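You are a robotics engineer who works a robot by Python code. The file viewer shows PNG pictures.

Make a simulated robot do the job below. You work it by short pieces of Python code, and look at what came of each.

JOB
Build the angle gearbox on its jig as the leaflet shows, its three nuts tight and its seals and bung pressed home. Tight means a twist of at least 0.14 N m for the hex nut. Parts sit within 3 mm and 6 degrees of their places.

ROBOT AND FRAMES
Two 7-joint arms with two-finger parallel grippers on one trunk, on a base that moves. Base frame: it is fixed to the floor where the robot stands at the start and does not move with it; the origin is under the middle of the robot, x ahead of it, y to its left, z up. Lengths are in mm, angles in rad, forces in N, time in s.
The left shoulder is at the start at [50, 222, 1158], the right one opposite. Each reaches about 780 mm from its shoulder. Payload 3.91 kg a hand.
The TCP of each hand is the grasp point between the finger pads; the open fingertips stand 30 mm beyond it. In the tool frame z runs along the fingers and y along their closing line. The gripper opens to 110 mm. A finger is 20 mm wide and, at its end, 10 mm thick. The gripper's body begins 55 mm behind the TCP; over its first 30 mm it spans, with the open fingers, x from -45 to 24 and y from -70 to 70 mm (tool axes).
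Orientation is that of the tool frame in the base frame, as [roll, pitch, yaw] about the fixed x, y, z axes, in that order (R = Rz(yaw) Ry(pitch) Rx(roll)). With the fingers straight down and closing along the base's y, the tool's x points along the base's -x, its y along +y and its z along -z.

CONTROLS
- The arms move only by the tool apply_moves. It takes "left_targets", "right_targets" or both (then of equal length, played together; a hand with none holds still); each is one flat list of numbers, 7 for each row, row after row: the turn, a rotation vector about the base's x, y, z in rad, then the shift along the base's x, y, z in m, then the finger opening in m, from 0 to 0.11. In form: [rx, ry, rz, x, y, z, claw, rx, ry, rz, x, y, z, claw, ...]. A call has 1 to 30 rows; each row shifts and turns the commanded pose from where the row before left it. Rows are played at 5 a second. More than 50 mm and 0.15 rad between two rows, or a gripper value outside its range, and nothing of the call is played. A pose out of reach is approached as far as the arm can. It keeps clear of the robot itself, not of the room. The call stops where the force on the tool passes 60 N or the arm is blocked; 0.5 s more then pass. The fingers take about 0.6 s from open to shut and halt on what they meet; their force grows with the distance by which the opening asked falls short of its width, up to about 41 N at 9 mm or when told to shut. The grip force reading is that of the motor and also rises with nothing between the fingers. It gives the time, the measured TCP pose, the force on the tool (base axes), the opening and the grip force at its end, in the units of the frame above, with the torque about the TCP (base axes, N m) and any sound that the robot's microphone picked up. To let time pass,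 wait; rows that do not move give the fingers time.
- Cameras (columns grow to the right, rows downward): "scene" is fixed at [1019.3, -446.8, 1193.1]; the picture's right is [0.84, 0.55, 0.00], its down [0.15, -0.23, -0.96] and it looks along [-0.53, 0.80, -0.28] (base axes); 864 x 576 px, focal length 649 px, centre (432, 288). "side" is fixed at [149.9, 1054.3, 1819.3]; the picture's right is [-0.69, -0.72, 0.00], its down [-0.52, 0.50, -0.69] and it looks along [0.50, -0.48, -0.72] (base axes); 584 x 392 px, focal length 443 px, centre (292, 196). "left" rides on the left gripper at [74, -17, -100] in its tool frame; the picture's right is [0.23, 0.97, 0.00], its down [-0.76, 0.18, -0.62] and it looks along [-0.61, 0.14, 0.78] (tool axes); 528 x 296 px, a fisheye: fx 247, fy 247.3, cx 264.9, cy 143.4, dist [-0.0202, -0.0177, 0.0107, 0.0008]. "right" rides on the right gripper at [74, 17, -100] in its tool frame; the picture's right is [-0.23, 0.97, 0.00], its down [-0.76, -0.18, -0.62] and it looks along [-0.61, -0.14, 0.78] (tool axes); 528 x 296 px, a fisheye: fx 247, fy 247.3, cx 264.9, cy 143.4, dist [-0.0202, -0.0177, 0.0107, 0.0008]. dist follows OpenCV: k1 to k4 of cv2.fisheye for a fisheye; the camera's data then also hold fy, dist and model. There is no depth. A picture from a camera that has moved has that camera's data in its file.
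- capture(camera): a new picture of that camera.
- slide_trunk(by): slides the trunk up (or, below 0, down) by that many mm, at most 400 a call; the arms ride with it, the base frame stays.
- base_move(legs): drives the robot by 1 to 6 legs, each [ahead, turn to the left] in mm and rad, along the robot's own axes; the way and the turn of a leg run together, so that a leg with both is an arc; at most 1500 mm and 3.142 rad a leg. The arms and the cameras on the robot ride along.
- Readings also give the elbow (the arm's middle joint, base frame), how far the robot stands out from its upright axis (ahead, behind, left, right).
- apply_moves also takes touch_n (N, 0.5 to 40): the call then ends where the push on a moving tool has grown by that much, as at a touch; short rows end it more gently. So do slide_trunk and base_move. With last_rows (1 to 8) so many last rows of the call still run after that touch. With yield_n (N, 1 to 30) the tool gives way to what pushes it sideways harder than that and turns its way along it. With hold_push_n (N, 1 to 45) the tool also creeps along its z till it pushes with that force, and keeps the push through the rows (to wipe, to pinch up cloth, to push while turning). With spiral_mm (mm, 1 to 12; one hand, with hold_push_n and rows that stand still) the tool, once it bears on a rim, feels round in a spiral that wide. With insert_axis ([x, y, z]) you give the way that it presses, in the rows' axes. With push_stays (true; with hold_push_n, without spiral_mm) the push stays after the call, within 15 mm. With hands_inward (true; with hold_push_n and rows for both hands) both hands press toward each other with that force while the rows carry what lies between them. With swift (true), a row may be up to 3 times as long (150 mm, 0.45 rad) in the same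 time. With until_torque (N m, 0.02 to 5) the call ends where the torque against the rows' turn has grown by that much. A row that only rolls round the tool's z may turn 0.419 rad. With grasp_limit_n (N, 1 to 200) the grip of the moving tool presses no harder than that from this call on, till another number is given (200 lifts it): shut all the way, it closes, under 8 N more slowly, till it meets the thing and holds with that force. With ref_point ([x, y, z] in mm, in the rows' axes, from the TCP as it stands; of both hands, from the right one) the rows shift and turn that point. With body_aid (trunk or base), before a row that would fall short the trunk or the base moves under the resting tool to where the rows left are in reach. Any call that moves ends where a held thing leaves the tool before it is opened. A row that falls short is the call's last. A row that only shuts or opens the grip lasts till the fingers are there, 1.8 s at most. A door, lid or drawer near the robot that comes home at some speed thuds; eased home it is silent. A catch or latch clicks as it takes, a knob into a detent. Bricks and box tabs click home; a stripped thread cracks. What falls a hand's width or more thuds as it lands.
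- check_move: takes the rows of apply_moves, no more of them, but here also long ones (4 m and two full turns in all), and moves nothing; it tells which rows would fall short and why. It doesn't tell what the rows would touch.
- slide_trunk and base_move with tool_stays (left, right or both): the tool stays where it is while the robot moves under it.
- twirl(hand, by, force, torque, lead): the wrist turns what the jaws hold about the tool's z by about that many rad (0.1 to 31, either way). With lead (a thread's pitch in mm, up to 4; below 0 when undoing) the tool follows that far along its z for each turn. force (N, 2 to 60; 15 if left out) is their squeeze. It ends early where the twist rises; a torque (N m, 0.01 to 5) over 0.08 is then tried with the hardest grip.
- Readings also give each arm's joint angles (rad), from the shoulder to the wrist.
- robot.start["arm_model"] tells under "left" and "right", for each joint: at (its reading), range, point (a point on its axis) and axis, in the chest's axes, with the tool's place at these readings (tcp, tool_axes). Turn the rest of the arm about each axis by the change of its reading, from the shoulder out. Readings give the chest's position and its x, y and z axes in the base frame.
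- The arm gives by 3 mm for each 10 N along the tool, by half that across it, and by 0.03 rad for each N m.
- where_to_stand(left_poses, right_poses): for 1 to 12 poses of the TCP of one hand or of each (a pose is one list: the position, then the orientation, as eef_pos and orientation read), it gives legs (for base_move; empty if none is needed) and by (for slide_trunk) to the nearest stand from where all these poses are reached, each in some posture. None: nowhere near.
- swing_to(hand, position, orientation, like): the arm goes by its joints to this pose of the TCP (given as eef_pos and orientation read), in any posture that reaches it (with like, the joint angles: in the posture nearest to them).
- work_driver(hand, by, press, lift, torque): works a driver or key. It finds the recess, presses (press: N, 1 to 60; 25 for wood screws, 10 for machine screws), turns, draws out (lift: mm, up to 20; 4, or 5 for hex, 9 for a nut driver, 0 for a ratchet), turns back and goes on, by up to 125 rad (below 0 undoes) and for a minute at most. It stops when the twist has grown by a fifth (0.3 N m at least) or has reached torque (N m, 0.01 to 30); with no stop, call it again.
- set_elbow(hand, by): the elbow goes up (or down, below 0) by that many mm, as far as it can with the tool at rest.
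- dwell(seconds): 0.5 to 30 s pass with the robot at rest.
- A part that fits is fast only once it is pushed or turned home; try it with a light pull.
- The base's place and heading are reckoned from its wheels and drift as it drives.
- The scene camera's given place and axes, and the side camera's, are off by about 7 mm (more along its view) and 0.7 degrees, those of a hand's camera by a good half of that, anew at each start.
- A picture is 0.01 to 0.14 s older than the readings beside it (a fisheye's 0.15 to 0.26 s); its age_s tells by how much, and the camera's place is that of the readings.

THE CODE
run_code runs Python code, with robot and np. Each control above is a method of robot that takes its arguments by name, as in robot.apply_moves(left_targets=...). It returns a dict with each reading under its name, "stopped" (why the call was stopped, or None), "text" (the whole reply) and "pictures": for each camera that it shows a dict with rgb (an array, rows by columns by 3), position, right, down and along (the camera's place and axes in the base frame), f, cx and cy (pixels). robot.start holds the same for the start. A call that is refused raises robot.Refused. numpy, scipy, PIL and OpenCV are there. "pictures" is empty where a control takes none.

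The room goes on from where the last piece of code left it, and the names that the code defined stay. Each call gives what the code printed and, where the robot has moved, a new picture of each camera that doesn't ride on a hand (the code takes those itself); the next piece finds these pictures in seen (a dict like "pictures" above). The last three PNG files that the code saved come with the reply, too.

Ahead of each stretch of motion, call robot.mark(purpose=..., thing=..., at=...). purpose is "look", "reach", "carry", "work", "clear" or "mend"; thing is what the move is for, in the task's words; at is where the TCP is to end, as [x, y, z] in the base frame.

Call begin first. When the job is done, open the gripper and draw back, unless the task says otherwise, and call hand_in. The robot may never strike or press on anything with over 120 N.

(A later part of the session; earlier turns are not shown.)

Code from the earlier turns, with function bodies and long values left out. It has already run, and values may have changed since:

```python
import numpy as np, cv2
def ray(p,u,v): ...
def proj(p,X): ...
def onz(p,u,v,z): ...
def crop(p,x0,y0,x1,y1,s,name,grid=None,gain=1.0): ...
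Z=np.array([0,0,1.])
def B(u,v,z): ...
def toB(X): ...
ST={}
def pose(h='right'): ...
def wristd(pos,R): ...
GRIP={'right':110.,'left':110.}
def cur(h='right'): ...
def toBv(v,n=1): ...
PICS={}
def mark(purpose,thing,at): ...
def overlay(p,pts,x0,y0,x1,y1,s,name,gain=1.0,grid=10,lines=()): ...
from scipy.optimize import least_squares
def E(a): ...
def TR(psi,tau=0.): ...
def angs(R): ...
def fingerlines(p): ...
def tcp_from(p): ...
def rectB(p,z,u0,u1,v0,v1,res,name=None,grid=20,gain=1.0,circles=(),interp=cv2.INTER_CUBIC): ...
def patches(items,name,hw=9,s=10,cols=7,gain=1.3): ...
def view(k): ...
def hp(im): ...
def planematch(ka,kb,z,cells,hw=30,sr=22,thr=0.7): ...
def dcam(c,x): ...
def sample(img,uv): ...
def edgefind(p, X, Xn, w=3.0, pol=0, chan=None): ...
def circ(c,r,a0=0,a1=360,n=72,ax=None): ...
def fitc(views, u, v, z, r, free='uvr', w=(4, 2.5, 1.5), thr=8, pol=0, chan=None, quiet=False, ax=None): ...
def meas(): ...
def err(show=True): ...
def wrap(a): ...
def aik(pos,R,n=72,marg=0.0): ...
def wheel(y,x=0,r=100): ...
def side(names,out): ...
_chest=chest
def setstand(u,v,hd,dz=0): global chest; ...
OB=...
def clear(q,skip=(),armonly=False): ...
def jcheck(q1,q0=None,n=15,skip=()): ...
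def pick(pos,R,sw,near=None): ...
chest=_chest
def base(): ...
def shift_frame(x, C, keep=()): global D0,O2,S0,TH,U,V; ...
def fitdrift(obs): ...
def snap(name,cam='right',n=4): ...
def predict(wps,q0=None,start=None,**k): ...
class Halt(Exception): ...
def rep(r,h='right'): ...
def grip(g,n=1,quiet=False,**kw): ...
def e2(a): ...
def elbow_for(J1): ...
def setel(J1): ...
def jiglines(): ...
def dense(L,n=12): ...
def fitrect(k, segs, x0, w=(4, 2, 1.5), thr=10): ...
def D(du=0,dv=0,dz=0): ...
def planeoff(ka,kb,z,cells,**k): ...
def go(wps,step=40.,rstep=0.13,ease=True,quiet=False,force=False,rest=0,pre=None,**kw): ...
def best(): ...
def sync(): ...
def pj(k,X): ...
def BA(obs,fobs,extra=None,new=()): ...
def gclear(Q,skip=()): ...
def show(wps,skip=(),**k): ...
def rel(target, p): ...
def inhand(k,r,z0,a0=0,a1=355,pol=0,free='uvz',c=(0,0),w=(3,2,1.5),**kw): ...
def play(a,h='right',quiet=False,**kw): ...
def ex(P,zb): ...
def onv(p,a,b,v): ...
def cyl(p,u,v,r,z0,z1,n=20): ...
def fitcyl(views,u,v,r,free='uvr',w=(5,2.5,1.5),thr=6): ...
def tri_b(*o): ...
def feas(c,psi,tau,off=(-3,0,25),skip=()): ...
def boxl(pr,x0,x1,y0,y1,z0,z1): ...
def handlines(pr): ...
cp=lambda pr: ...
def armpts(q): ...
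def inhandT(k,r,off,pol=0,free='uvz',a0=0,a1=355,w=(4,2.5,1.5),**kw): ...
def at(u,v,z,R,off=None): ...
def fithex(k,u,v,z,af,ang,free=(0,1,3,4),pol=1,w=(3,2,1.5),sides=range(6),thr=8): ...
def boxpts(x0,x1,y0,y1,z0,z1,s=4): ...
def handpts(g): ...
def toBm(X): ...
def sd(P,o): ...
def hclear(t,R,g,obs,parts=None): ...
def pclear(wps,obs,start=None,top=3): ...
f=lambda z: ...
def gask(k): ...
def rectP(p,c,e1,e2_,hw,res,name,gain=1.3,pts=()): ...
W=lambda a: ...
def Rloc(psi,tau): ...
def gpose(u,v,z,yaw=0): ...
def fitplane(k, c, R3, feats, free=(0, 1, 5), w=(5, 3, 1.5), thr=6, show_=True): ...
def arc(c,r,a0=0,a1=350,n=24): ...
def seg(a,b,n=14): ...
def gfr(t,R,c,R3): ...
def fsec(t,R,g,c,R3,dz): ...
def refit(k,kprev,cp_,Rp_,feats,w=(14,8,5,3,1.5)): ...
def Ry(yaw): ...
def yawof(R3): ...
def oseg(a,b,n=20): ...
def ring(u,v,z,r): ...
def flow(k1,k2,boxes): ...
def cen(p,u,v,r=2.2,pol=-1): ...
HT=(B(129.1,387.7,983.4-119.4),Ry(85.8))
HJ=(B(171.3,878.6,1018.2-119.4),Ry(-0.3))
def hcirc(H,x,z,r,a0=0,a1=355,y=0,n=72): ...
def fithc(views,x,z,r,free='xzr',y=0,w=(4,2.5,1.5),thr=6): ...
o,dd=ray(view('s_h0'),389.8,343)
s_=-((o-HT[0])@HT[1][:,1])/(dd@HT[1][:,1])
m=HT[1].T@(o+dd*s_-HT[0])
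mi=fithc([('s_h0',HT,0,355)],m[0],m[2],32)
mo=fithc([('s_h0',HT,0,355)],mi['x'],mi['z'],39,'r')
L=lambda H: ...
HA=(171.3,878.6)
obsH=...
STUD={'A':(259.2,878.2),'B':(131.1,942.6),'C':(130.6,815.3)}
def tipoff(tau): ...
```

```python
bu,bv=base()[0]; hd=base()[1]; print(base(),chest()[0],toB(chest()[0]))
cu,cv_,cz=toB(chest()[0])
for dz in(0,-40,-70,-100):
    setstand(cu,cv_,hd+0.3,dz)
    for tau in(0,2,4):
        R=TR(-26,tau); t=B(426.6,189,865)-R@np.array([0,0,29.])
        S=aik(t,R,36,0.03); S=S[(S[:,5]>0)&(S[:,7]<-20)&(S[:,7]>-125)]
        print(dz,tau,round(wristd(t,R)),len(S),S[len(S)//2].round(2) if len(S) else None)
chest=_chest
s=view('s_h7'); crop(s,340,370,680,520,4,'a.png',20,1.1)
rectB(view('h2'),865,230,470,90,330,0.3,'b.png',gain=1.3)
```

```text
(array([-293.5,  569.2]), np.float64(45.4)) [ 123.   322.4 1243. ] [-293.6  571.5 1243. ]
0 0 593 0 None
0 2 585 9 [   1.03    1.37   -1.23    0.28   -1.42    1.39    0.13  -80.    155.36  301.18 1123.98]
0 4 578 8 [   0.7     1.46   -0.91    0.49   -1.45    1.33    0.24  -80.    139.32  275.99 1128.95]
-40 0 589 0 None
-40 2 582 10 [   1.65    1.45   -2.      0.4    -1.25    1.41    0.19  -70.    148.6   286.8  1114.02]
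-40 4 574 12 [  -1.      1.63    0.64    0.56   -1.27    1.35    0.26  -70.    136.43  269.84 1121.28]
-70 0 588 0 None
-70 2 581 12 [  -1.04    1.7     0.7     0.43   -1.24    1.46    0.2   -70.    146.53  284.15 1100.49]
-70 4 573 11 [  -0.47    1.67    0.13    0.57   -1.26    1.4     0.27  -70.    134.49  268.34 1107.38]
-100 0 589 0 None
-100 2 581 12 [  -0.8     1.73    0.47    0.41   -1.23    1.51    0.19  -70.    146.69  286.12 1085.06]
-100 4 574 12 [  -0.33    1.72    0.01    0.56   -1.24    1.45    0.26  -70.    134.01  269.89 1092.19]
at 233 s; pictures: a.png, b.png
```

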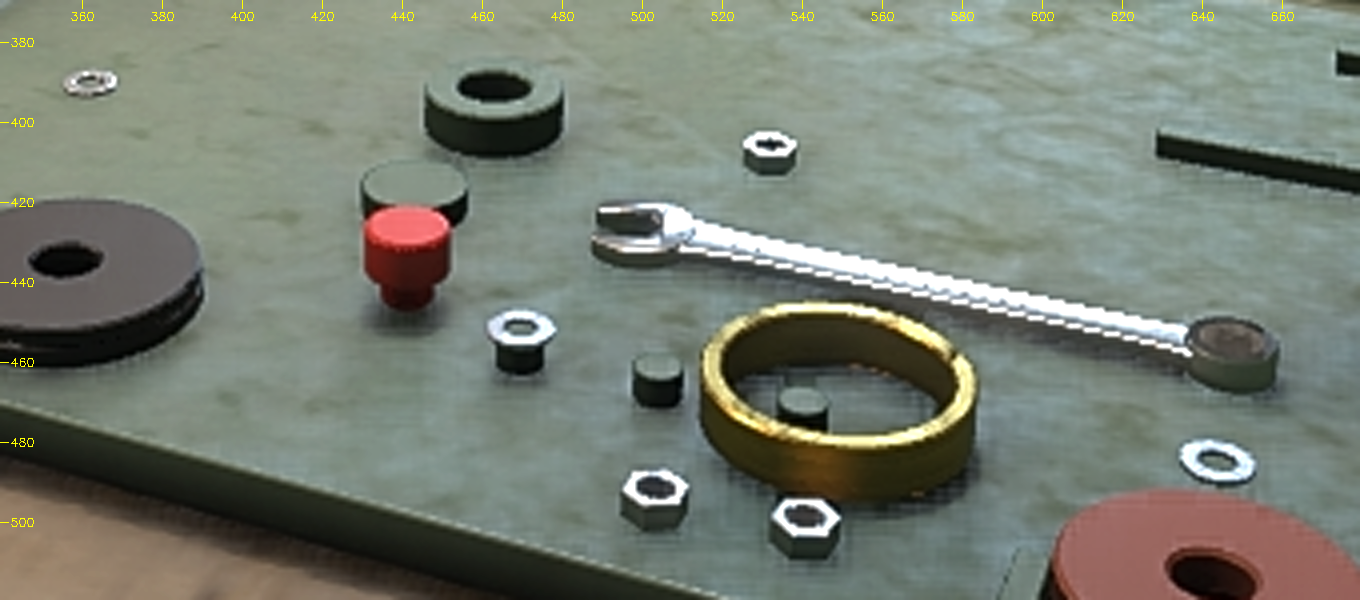

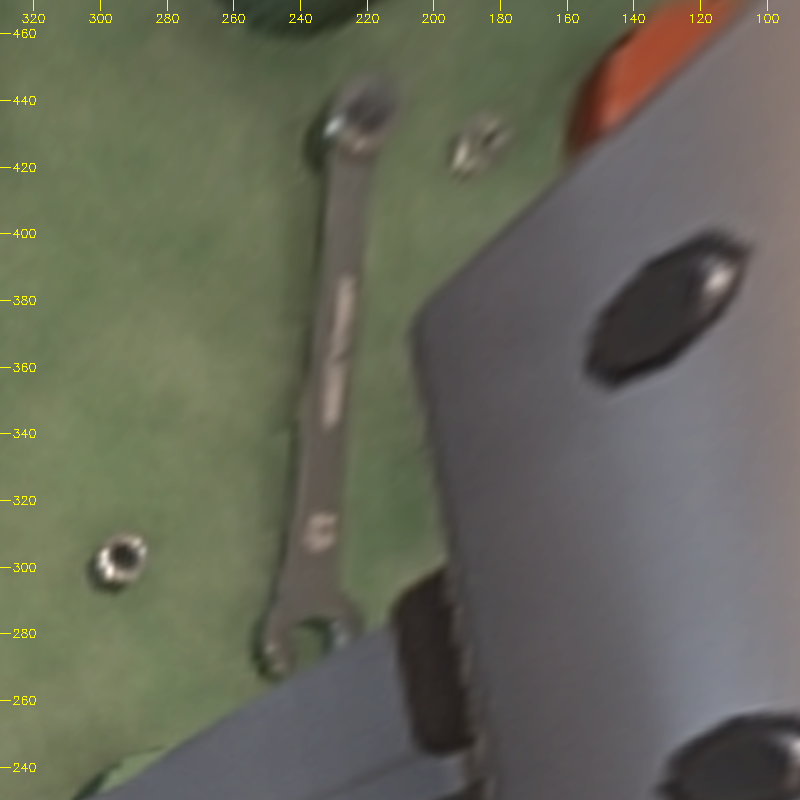

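```python
p0,R0,_=cur(); print(toB(p0)); sync(); p0,R0,_=cur(); print(toB(p0))
RW=TR(14,-6); TIP=np.array([0,0,26.])
def tipat(u,v,z,R,off=TIP): return B(u,v,z)-R@off
w=[(p0+Z*26+E(14)*8,R0,78),(B(228,880,1072),TR(14,0),70),(B(290,760,1050),TR(14,-1),50),(B(330,520,990),TR(14,-3),35),(B(285,230,945),TR(14,-6),30),(tipat(266,174.6,872+22,RW),RW,30)]
pclear(w,obsH); show(w)
mark('reach','washer',tipat(266,174.6,872,RW))
r=go(w,step=42,rest=3)
err(); p=snap('w1')
x=fitc(['w1'],266,174.6,872,8.5,'uvr',w=(6,3,1.5),pol=-1)
overlay(p,[],180,40,360,170,7,'a.png',lines=[circ(B(*x[:3]),x[3])],grid=20,gain=1.0)
```

```text
[ 171.3  878.3 1022.2]
[ 172.3  877.6 1024.8]
[(7.8, 'f-', 'neck', [173.0, 878.0, 1032.0]), (9.0, 'f+', 'neck', [176.0, 879.0, 1044.0]), (13.5, 'f+', 'cone', [173.0, 878.0, 1032.0])]
rows 23 worst 0.1 arm clear (89, 'jshaft') qend [ 1.43  1.95 -2.    1.29 -1.36  1.15 -0.18] margin [1.34 0.62 0.56 0.86 1.32 0.43 1.66] maxwd 545 elbow z 1235
   hand clear (-4, 'jhous')
t 238.2 tcp [266.4 172.7 918.6] F [0.1 0.4 0.8] T [0.02 0.01 0.02] gap 29.7 gf 0.0 q [ 1.39  1.95 -1.99  1.3  -1.35  1.13 -0.18] 
meas [266.1 172.6 919.8] [14.21 -5.71  0.07] err [-2.6 -2.6 -0. ] [ 0.     -0.0052  0.0037]
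{'u': 265.07, 'v': 173.42, 'z': 872.0, 'r': 8.1} n 72 med 0.15 inl 1.0
at 238 s; pictures: scene, side, a.png
```

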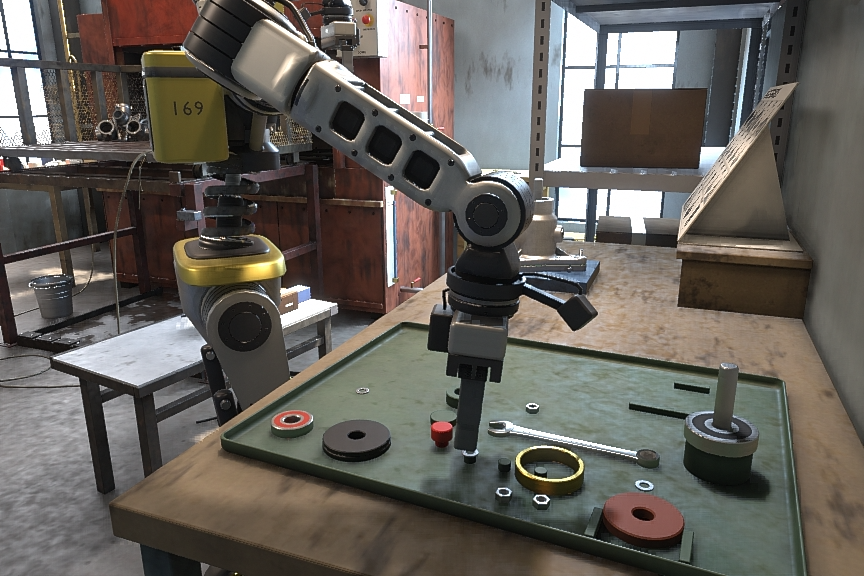

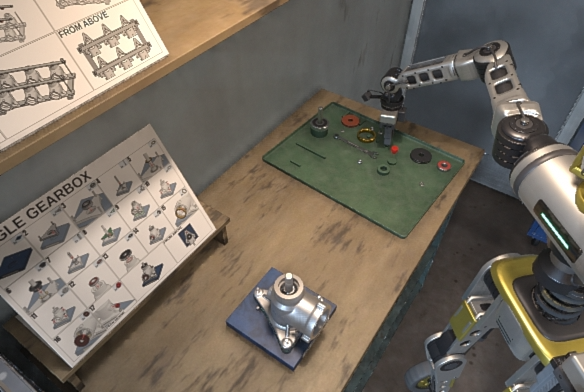

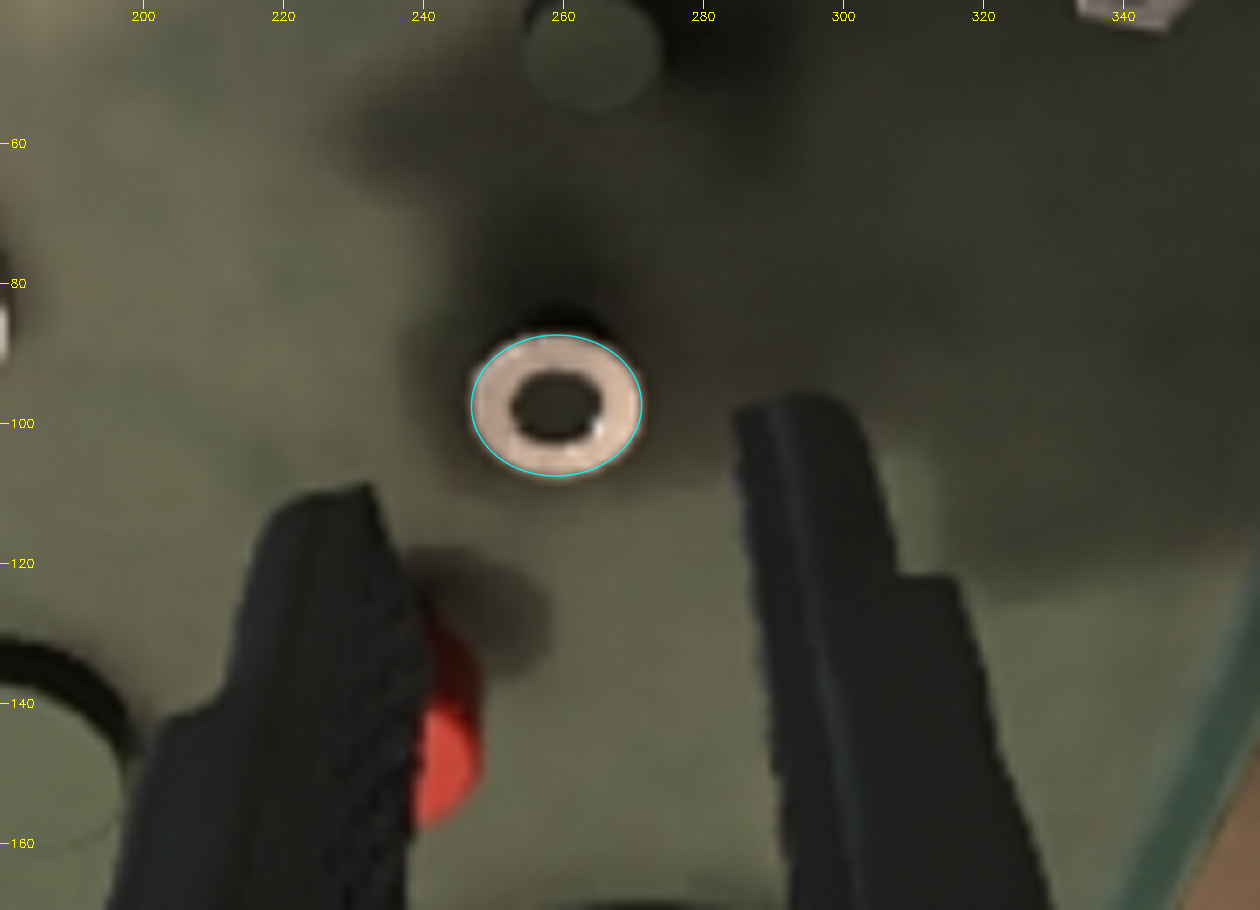

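```python
r=go([(tipat(265.4,173.8,871.2,RW),RW,24)],step=8,rest=2,touch_n=4)
err(); p=snap('w2')
X,x=inhandT('w2',8.05,(0,0,25),pol=-1,free='uvz',w=(6,3,1.5))
X,x=inhandT('w2',4.25,X,pol=1,free='uv',w=(3,1.5))
overlay(p,[],200,70,330,170,8,'a.png',lines=[circ(B(*x[:3]),x[3])],grid=20,gain=1.0)
```

```text
t 239.9 tcp [267.9 173.8 896.6] F [ 0.3 -0.1  0.5] T [-0.01  0.03 -0.03] gap 23.8 gf 0.1 q [ 1.4   1.91 -2.06  1.27 -1.31  1.07 -0.19] 
meas [266.9 173.2 896.5] [14.2  -5.72  0.05] err [-1.1 -1.2 -0.6] [ 0.0004 -0.0049  0.0036]
{'u': 266.15, 'v': 172.49, 'z': 871.95, 'r': 8.05} n 72 med 0.1 inl 1.0
   in tool [ 1.5   0.5  24.48]
{'u': 266.19, 'v': 172.35, 'z': 871.95, 'r': 4.25} n 72 med 0.25 inl 0.93
   in tool [ 1.5   0.65 24.48]
at 240 s; pictures: scene, side, a.png
```

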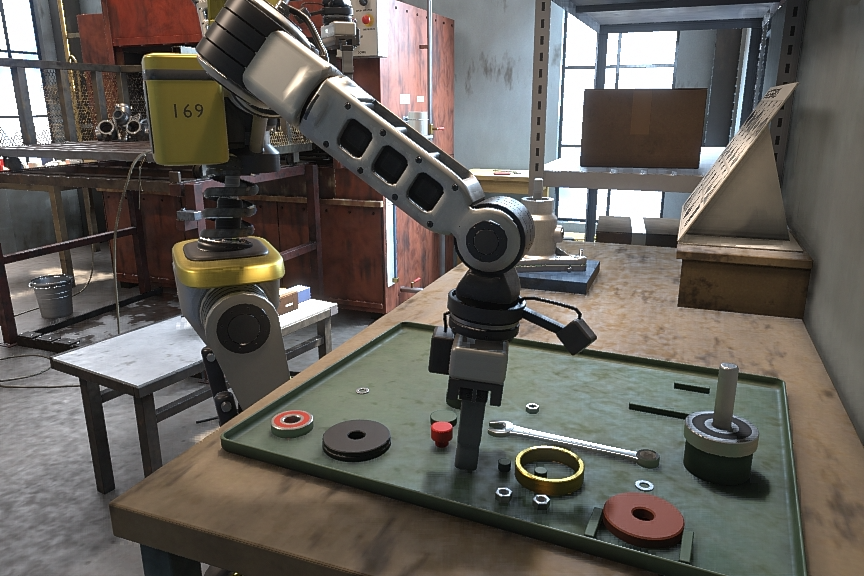

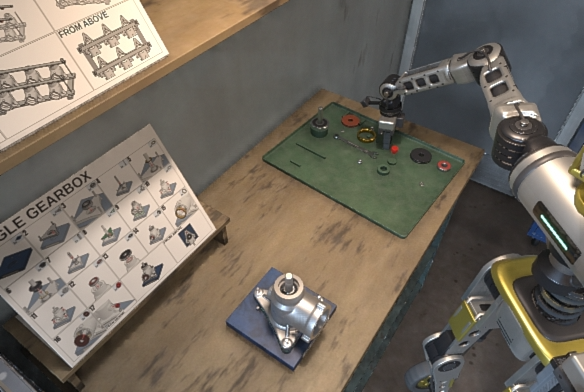

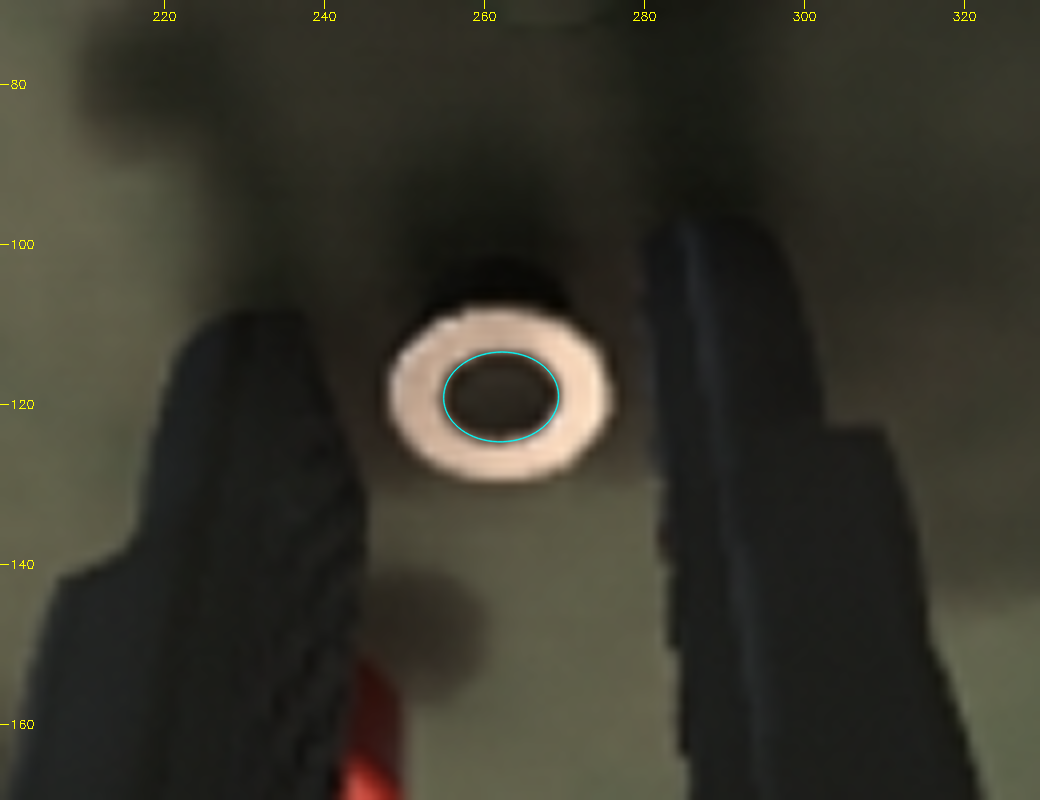

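```python
r=play([[0,0,0,0,0,0,0.0128]]*2)
p0,R0,_=cur()
mark('carry','washer',tipat(*STUD['B'],918,TR(108,-6)))
r=go([(p0+Z*25,R0)],step=12,rest=2)
p=snap('w3'); 
X1,x=inhandT('w3',8.05,(1.5,0,24.5),pol=-1,free='uvz',w=(6,3,1.5))
overlay(p,[],200,70,330,170,8,'a.png',lines=[circ(B(*x[:3]),x[3])],grid=20,gain=1.0)
```

```text
t 240.7 tcp [267.3 173.8 894. ] F [-0.3 -0.   2.7] T [-0.01  0.02  0.04] gap 14.5 gf 6.4 q [ 1.4   1.91 -2.07  1.26 -1.3   1.06 -0.2 ] 
t 242.5 tcp [267.8 173.3 921.7] F [ 0.1 -0.1  0.7] T [ 0.03 -0.02  0.  ] gap 14.5 gf 6.3 q [ 1.36  1.96 -1.95  1.31 -1.34  1.15 -0.18] 
{'u': 266.35, 'v': 173.84, 'z': 897.94, 'r': 8.05} n 68 med 0.21 inl 0.91
   in tool [ 1.52 -0.6  24.03]
at 243 s; pictures: scene, side, a.png
```

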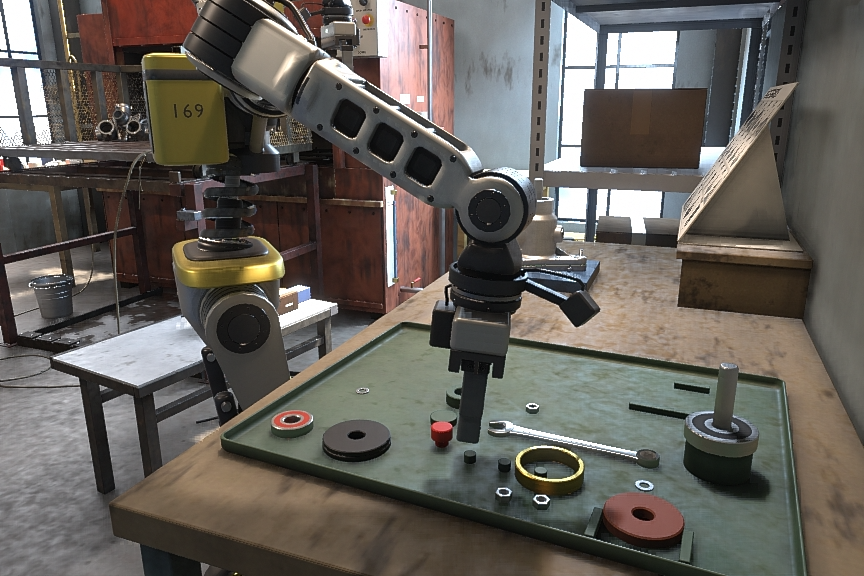

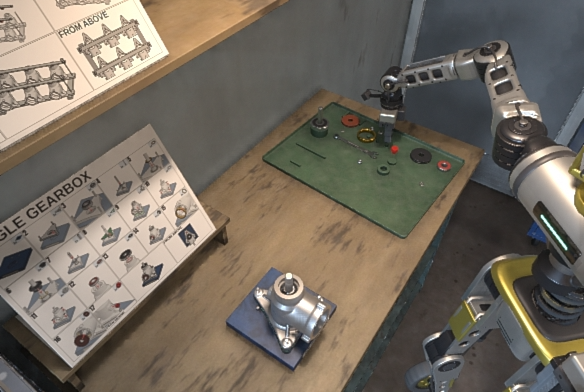

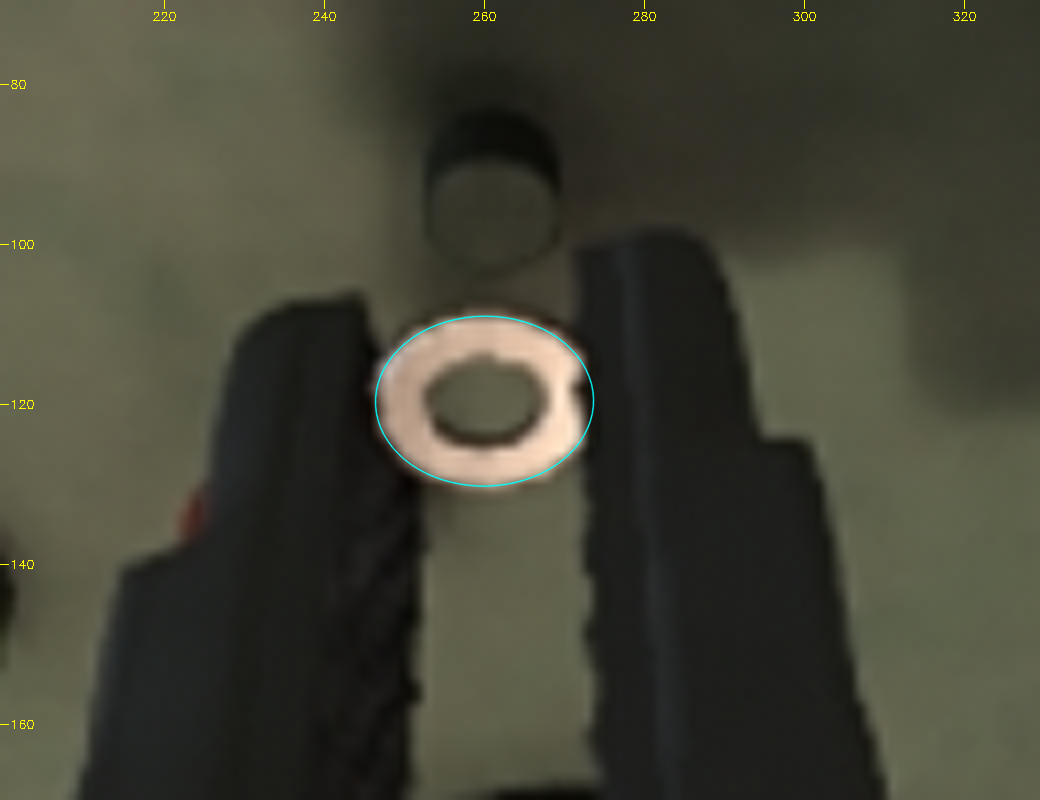

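```python
XW=np.array([1.5,-0.3,24.2]); RB_=TR(108,-6)
p0,R0,_=cur(); sB=STUD['B']
w=[(B(295,300,975),TR(28,-4)),(B(295,560,1030),TR(62,-2)),(B(170,790,1062),TR(98,-3)),(B(122,905,1052),TR(108,-5)),(tipat(sB[0]-3,sB[1]+8,990,RB_,XW),RB_),(tipat(sB[0],sB[1]-0.5,943,RB_,XW),RB_)]
pclear(w,obsH,top=5); q,st=show(w)
w2=[(tipat(sB[0],sB[1],918,RB_,XW),RB_)]; pclear(w2,obsH,start=st); show(w2,q0=q,start=st)
```

```text
[(6.2, 'f+', 'neck', [122.0, 900.0, 1053.0]), (7.8, 'f-', 'boss', [131.0, 943.0, 967.0]), (10.4, 'box', 'neck', [131.0, 943.0, 967.0]), (11.2, 'f+', 'shaft', [135.0, 857.0, 1059.0]), (12.1, 'f-', 'lugL', [131.0, 943.0, 967.0])]
rows 23 worst 0.1 arm clear (56, 'jshaft') qend [ 1.42 -0.03 -1.58  0.68 -1.71  1.55 -0.38] margin [1.43 0.34 0.68 0.6  1.16 0.3  2.61] maxwd 569 elbow z 1193
   hand clear (-4, 'jboss')
[(4.7, 'box', 'neck', [131.0, 943.0, 959.0]), (7.6, 'f-', 'lugL', [131.0, 944.0, 942.0]), (8.4, 'f-', 'boss', [131.0, 944.0, 951.0])]
rows 1 worst 0.1 arm clear (39, 'jhous') qend [ 1.37 -0.06 -1.59  0.62 -1.72  1.5  -0.4 ] margin [1.59 0.34 0.98 0.58 1.14 0.5  2.6 ] maxwd 570 elbow z 1180
   hand clear (-12, 'jig')
at 243 s; pictures: none, as the robot has not moved
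```

```python
w=[(B(295,300,975),TR(28,-4)),(B(285,560,1030),TR(62,-2)),(B(150,780,1068),TR(98,-3)),(B(110,905,1060),TR(108,-5)),(tipat(sB[0]-6,sB[1]+8,992,RB_,XW),RB_),(tipat(sB[0],sB[1]-0.5,943,RB_,XW),RB_)]
pclear(w,obsH,top=4)
GRIP['right']=12.0
r=go(w,step=40,rest=3)
err(); p=snap('w4'); print(toB(ST['right_elbow']))
X1,x=inhandT('w4',8.05,XW,pol=-1,free='uvz',w=(4,3,1.5))
overlay(p,[B(*sB,926)],180,50,350,180,7,'a.png',lines=[circ(B(*x[:3]),x[3]),circ(B(*sB,926),3.5),circ(B(*sB,911),4.2)],grid=20,gain=1.0)
```

```text
[(7.8, 'f-', 'boss', [131.0, 943.0, 967.0]), (10.4, 'box', 'neck', [131.0, 943.0, 967.0]), (12.1, 'f-', 'lugL', [131.0, 943.0, 967.0]), (14.8, 'f+', 'boss', [131.0, 943.0, 967.0])]
t 247.8 tcp [130.  941.9 967.3] F [-0.5 -1.   1.3] T [-0.01  0.02  0.  ] gap 14.4 gf 11.6 q [ 1.41 -0.03 -1.58  0.68 -1.7   1.54 -0.38] 
meas [130.4 940.2 966.7] [108.16  -5.73  -0.17] err [-0.7 -3.  -0.5] [0.0036 0.0042 0.0027]
[  84.5  678.8 1195.4]
{'u': 130.05, 'v': 929.87, 'z': 928.58, 'r': 8.05} n 39 med 0.34 inl 0.77
   in tool [-5.87 -3.42 38.94]
at 248 s; pictures: scene, side, a.png
```

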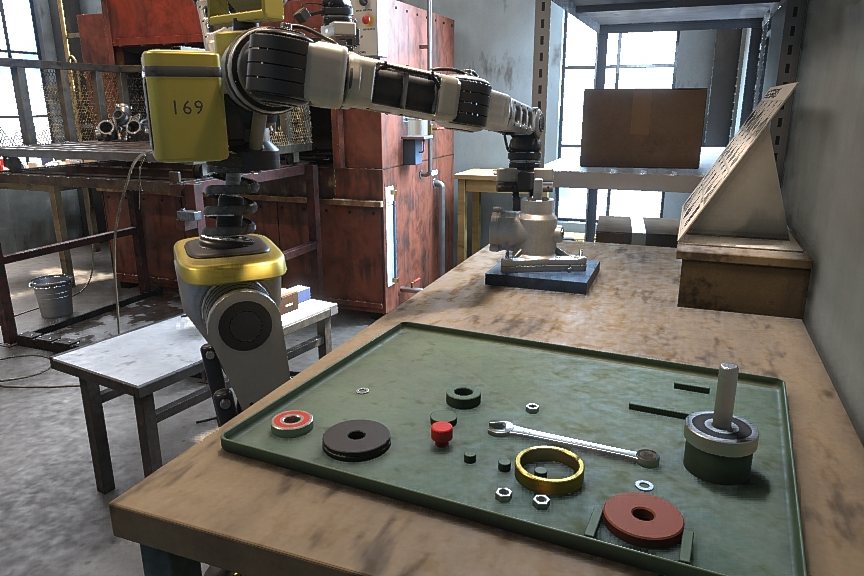

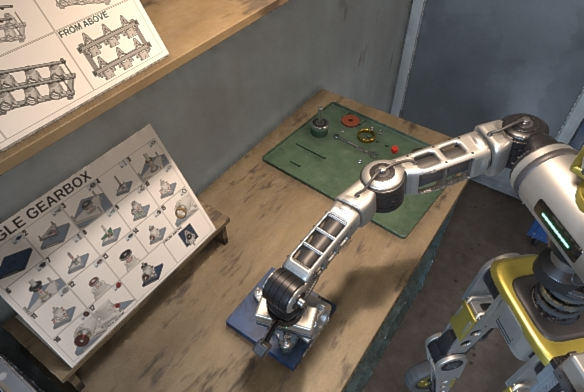

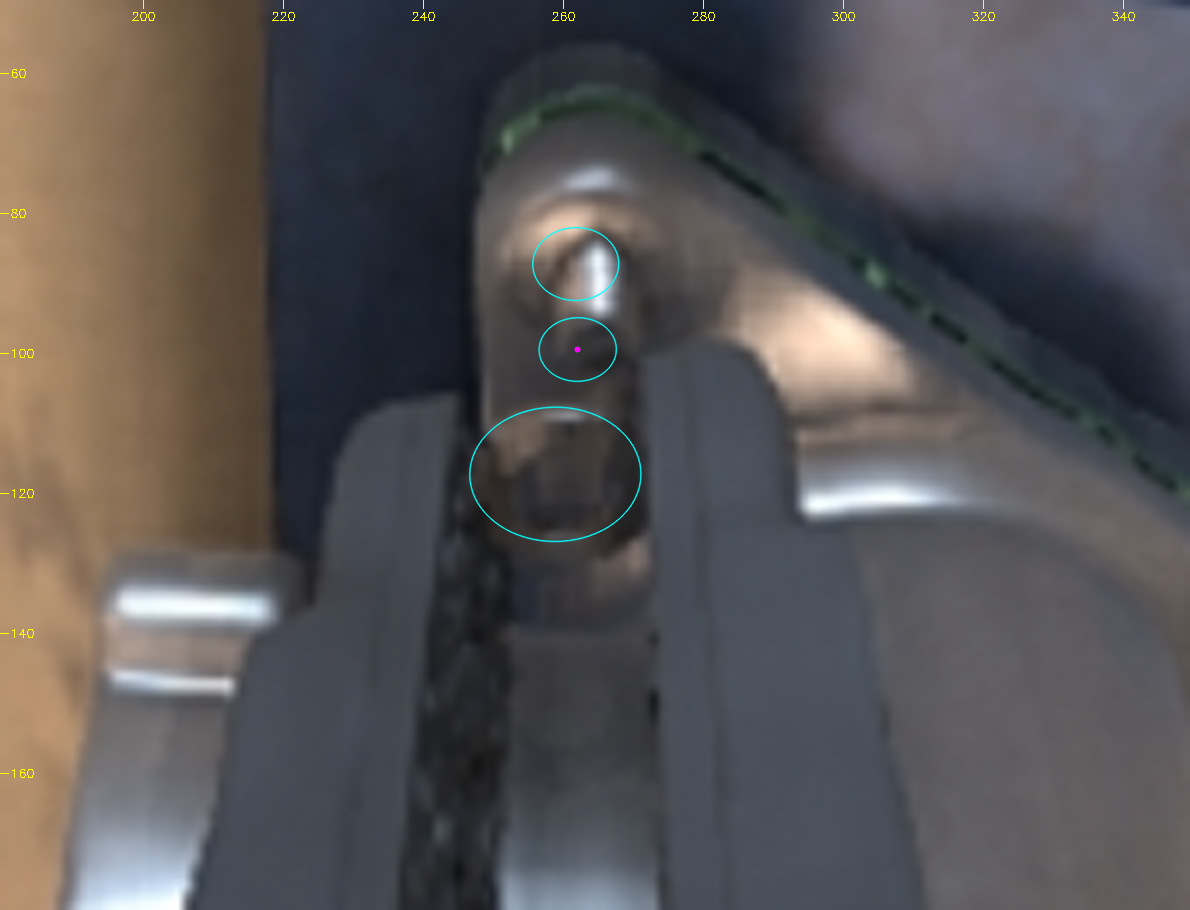

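```python
def snapf(name,n=16):
    p=snap(name,n=1)
    f=np.mean([robot.capture(camera='right')['pictures']['right']['rgb'].astype(np.float32) for i in range(n)],0)
    PICS[name]['rgb']=f; return view(name)
def zoom(k,x0,y0,x1,y1,s,name,lines=(),pts=(),lo=None,hi=None,gam=0.7,grid=10):
    p=dict(view(k)); f=p['rgb'].astype(np.float32); c=f[y0:y1,x0:x1]
    lo=np.percentile(c,1) if lo is None else lo; hi=np.percentile(c,93) if hi is None else hi
    p['rgb']=(255*np.clip((f-lo)/(hi-lo),0,1)**gam).astype(np.uint8)
    overlay(p,list(pts),x0,y0,x1,y1,s,name,grid=grid,lines=lines)
p=snapf('w4'); t,R=p['tcp']; cw=t+R@XW
zoom('w4',238,70,290,140,12,'a.png',hi=110)
zoom('w4',238,70,290,140,12,'b.png',hi=110,lines=[circ(cw,8.05),circ(cw,4.25),circ(B(*sB,926),3.5)])
side(['a.png','b.png'],'c.png')
```

```text
at 248 s; pictures: c.png
```

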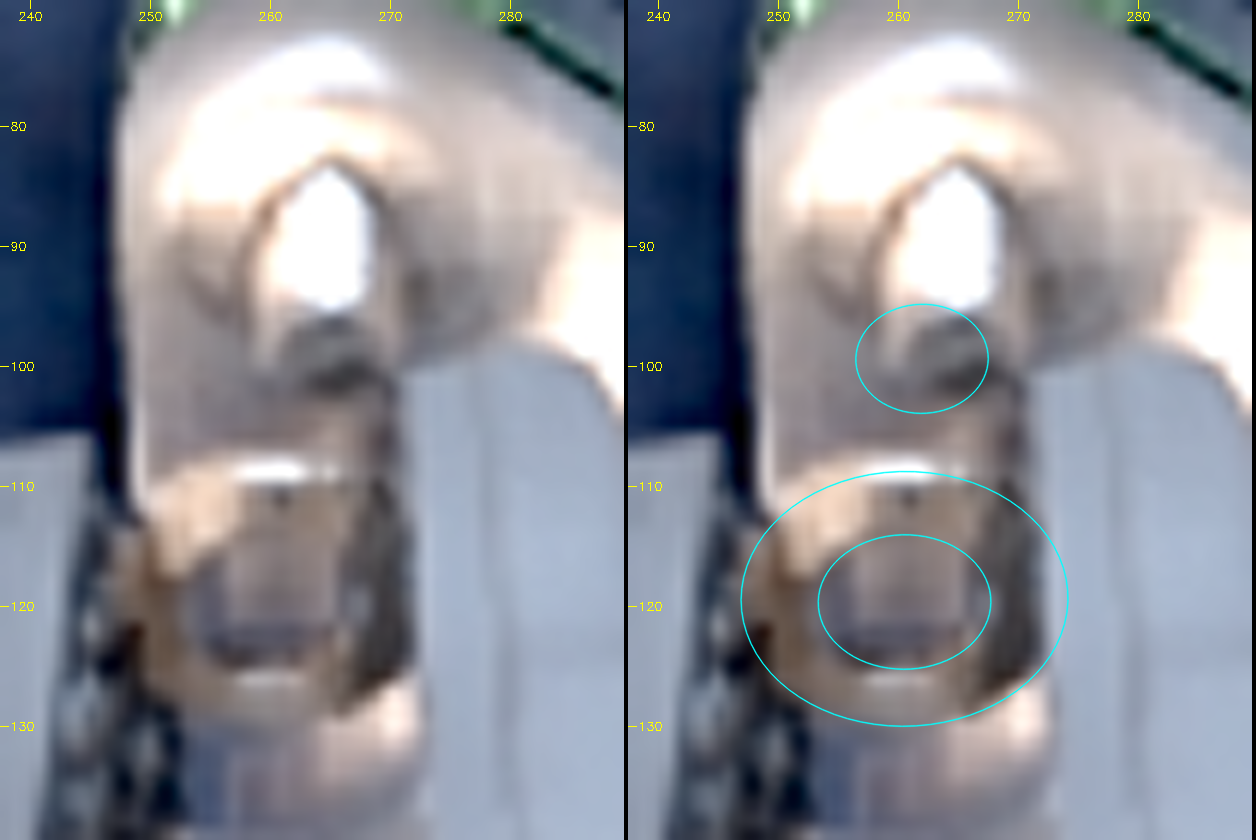

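```python
zt=(t[2]+pose()[0][2])/2-t[2]
S_=onz(p,265,99.3,926-zt); print(toB(S_),toB(cw),zt)
d=S_-cw; d[2]+=5.5; print(toBv(d))
p0,R0,_=cur()
r=go([(p0+d-D(0,0.7,0),R0)],step=6,rest=3,touch_n=2)
err(); p=snapf('w5'); t,R=p['tcp']; cw=t+R@XW; print(toB(cw))
below=np.array([cw[0],cw[1],926])
zoom('w5',238,80,290,140,12,'a.png',hi=110)
zoom('w5',238,80,290,140,12,'b.png',hi=110,lines=[circ(cw,8.05),circ(cw,4.25),circ(below,3.0),circ(below-Z*15,4.2)])
side(['a.png','b.png'],'c.png')
```

```text
[133.  942.6 925.7] [130.3 939.2 942.5] 0.2817330393266957
[  2.7   3.4 -11.3]
t 249.9 tcp [132.9 945.6 956.6] F [0.4 0.4 0.1] T [ 0.02 -0.03 -0.01] gap 14.4 gf 11.5 q [ 1.39 -0.07 -1.59  0.6  -1.71  1.52 -0.42] 
meas [132.4 943.9 957.5] [108.08  -5.77  -0.11] err [-1.4 -2.1  1.6] [0.0032 0.003  0.0013]
[132.4 942.9 933.3]
at 250 s; pictures: scene, side, c.png
```

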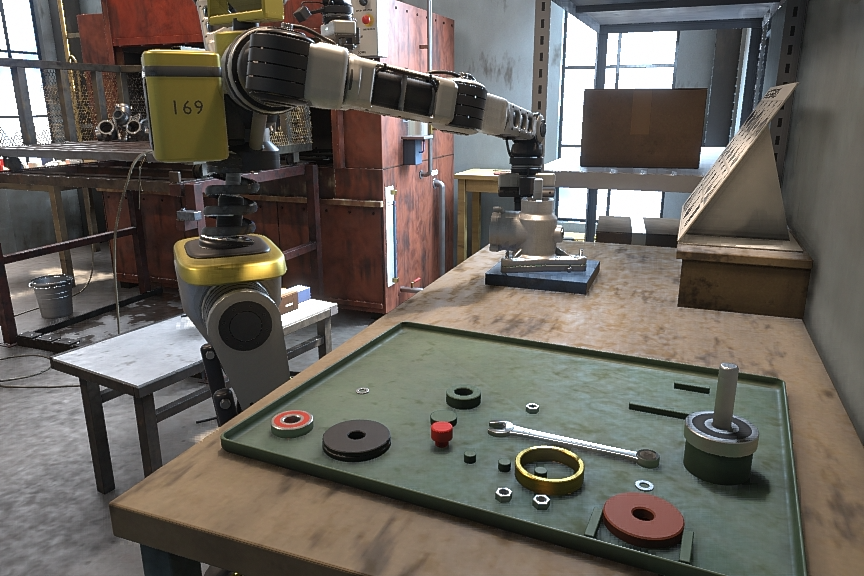

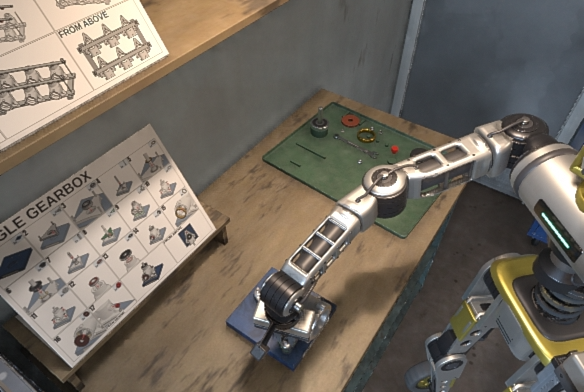

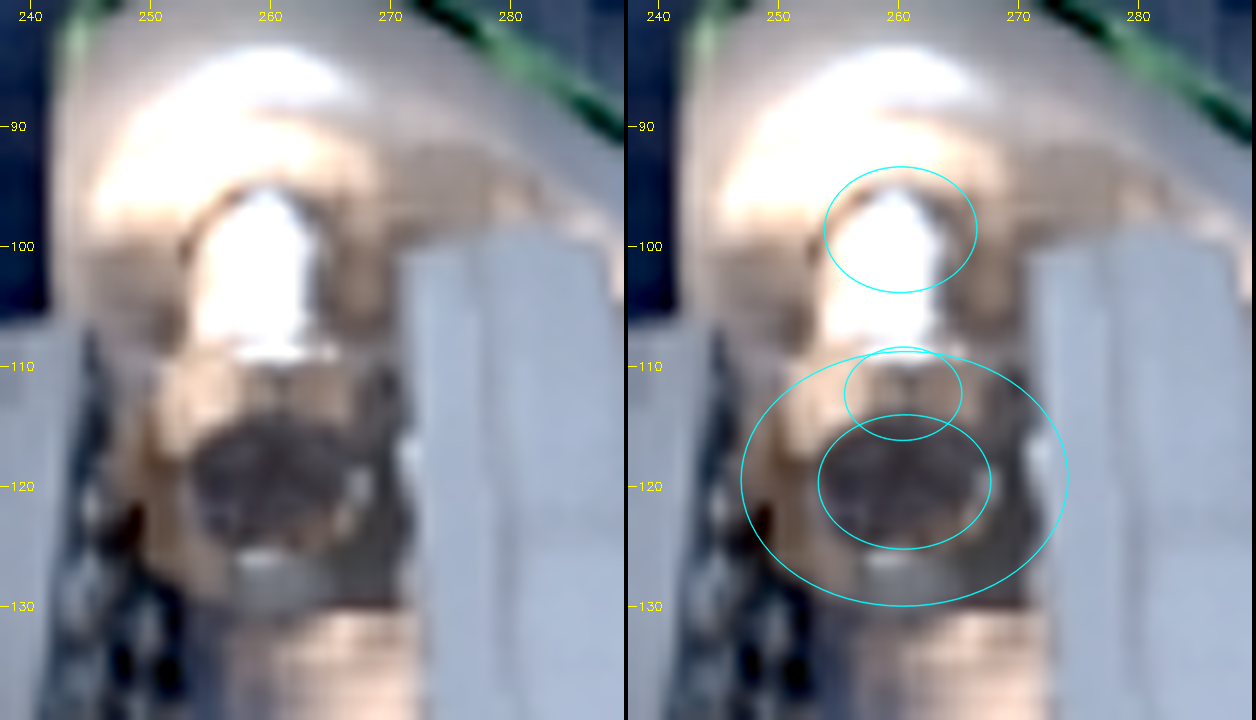

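```python
p0,R0,_=cur()
r=go([(p0+D(-0.4,0,-13.5),R0)],step=2.0,rest=3,ease=False,touch_n=1.5)
err(); p=snapf('w6'); t,R=p['tcp']; cw=t+R@XW; print(toB(cw))
below=np.array([cw[0],cw[1],926])
zoom('w6',238,85,290,145,12,'a.png',hi=130)
zoom('w6',238,85,290,145,12,'b.png',hi=130,lines=[circ(cw,8.05),circ(cw,4.25),circ(below,3.0),circ(below-Z*15,4.2)])
side(['a.png','b.png'],'c.png')
```

```text
t 251.5 tcp [132.9 946.6 949.4] F [0.  0.  0.5] T [ 0.06 -0.02  0.01] gap 14.4 gf 11.7 q [ 1.38 -0.08 -1.59  0.57 -1.71  1.5  -0.43] stopped in row 6 (right hand): the force on the tool changed by as much as was asked; the commanded pose now lies on the row's line, as far along as the tool got
meas [131.5 946.4 950.3] [108.13  -5.82  -0.14] err [-2.1  0.5  0.9] [0.0023 0.0033 0.0023]
[131.5 945.4 926. ]
at 252 s; pictures: scene, side, c.png
```

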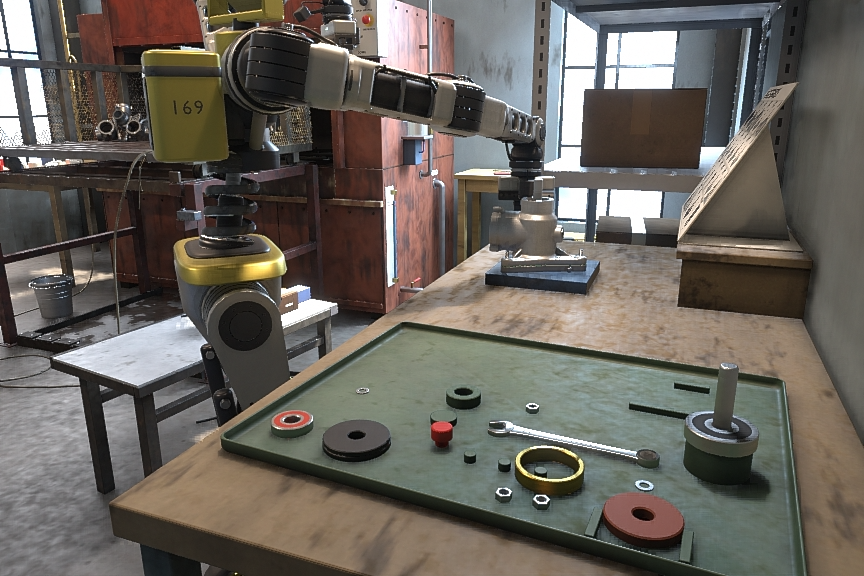

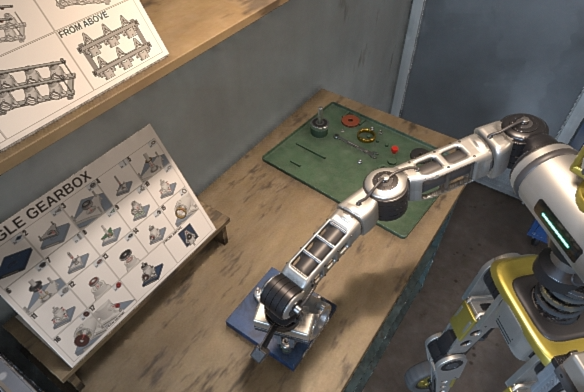

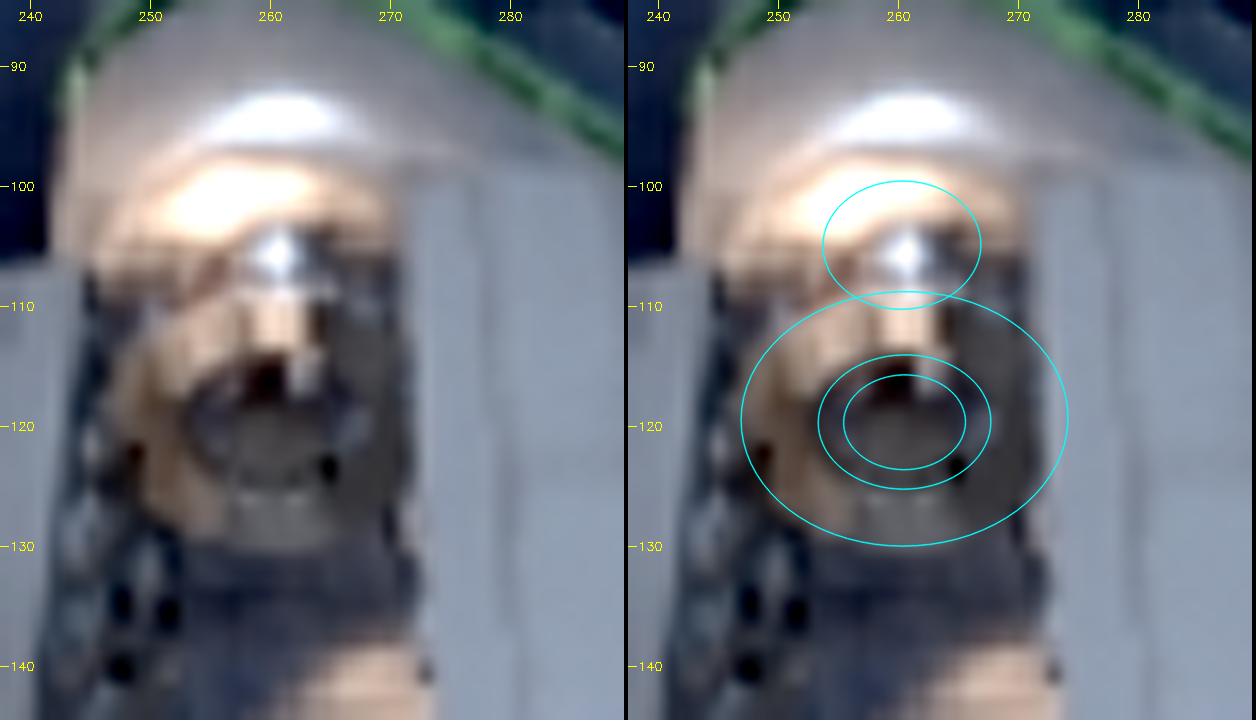

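```python
p0,R0,_=cur(); sh=-E(108)*1.7
r=go([(p0+sh+Z*0.3,R0),(p0+sh-Z*7.5,R0)],step=1.7,rest=3,ease=False,touch_n=2)
err(); p=snapf('w7'); t,R=p['tcp']; cw=t+R@XW; print(toB(cw))
below=np.array([cw[0],cw[1],926])
zoom('w7',238,85,290,145,12,'a.png',hi=130)
zoom('w7',238,85,290,145,12,'b.png',hi=130,lines=[circ(cw,8.05),circ(cw,4.25),circ(below,3.0),circ(below-Z*15,4.2)])
side(['a.png','b.png'],'c.png')
```

```text
t 253.9 tcp [133.3 944.9 951.2] F [-0.5  0.3  0.7] T [-0.03 -0.01  0.01] gap 14.4 gf 12.2 q [ 1.38 -0.07 -1.59  0.59 -1.71  1.5  -0.43] stopped in row 9 (right hand): the force on the tool changed by as much as was asked; the commanded pose now lies on the row's line, as far along as the tool got
meas [133.3 944.6 950.9] [108.08  -5.82  -0.09] err [-0.2 -1.7  0. ] [0.0025 0.0025 0.0014]
[133.3 943.5 926.7]
at 254 s; pictures: scene, side, c.png
```

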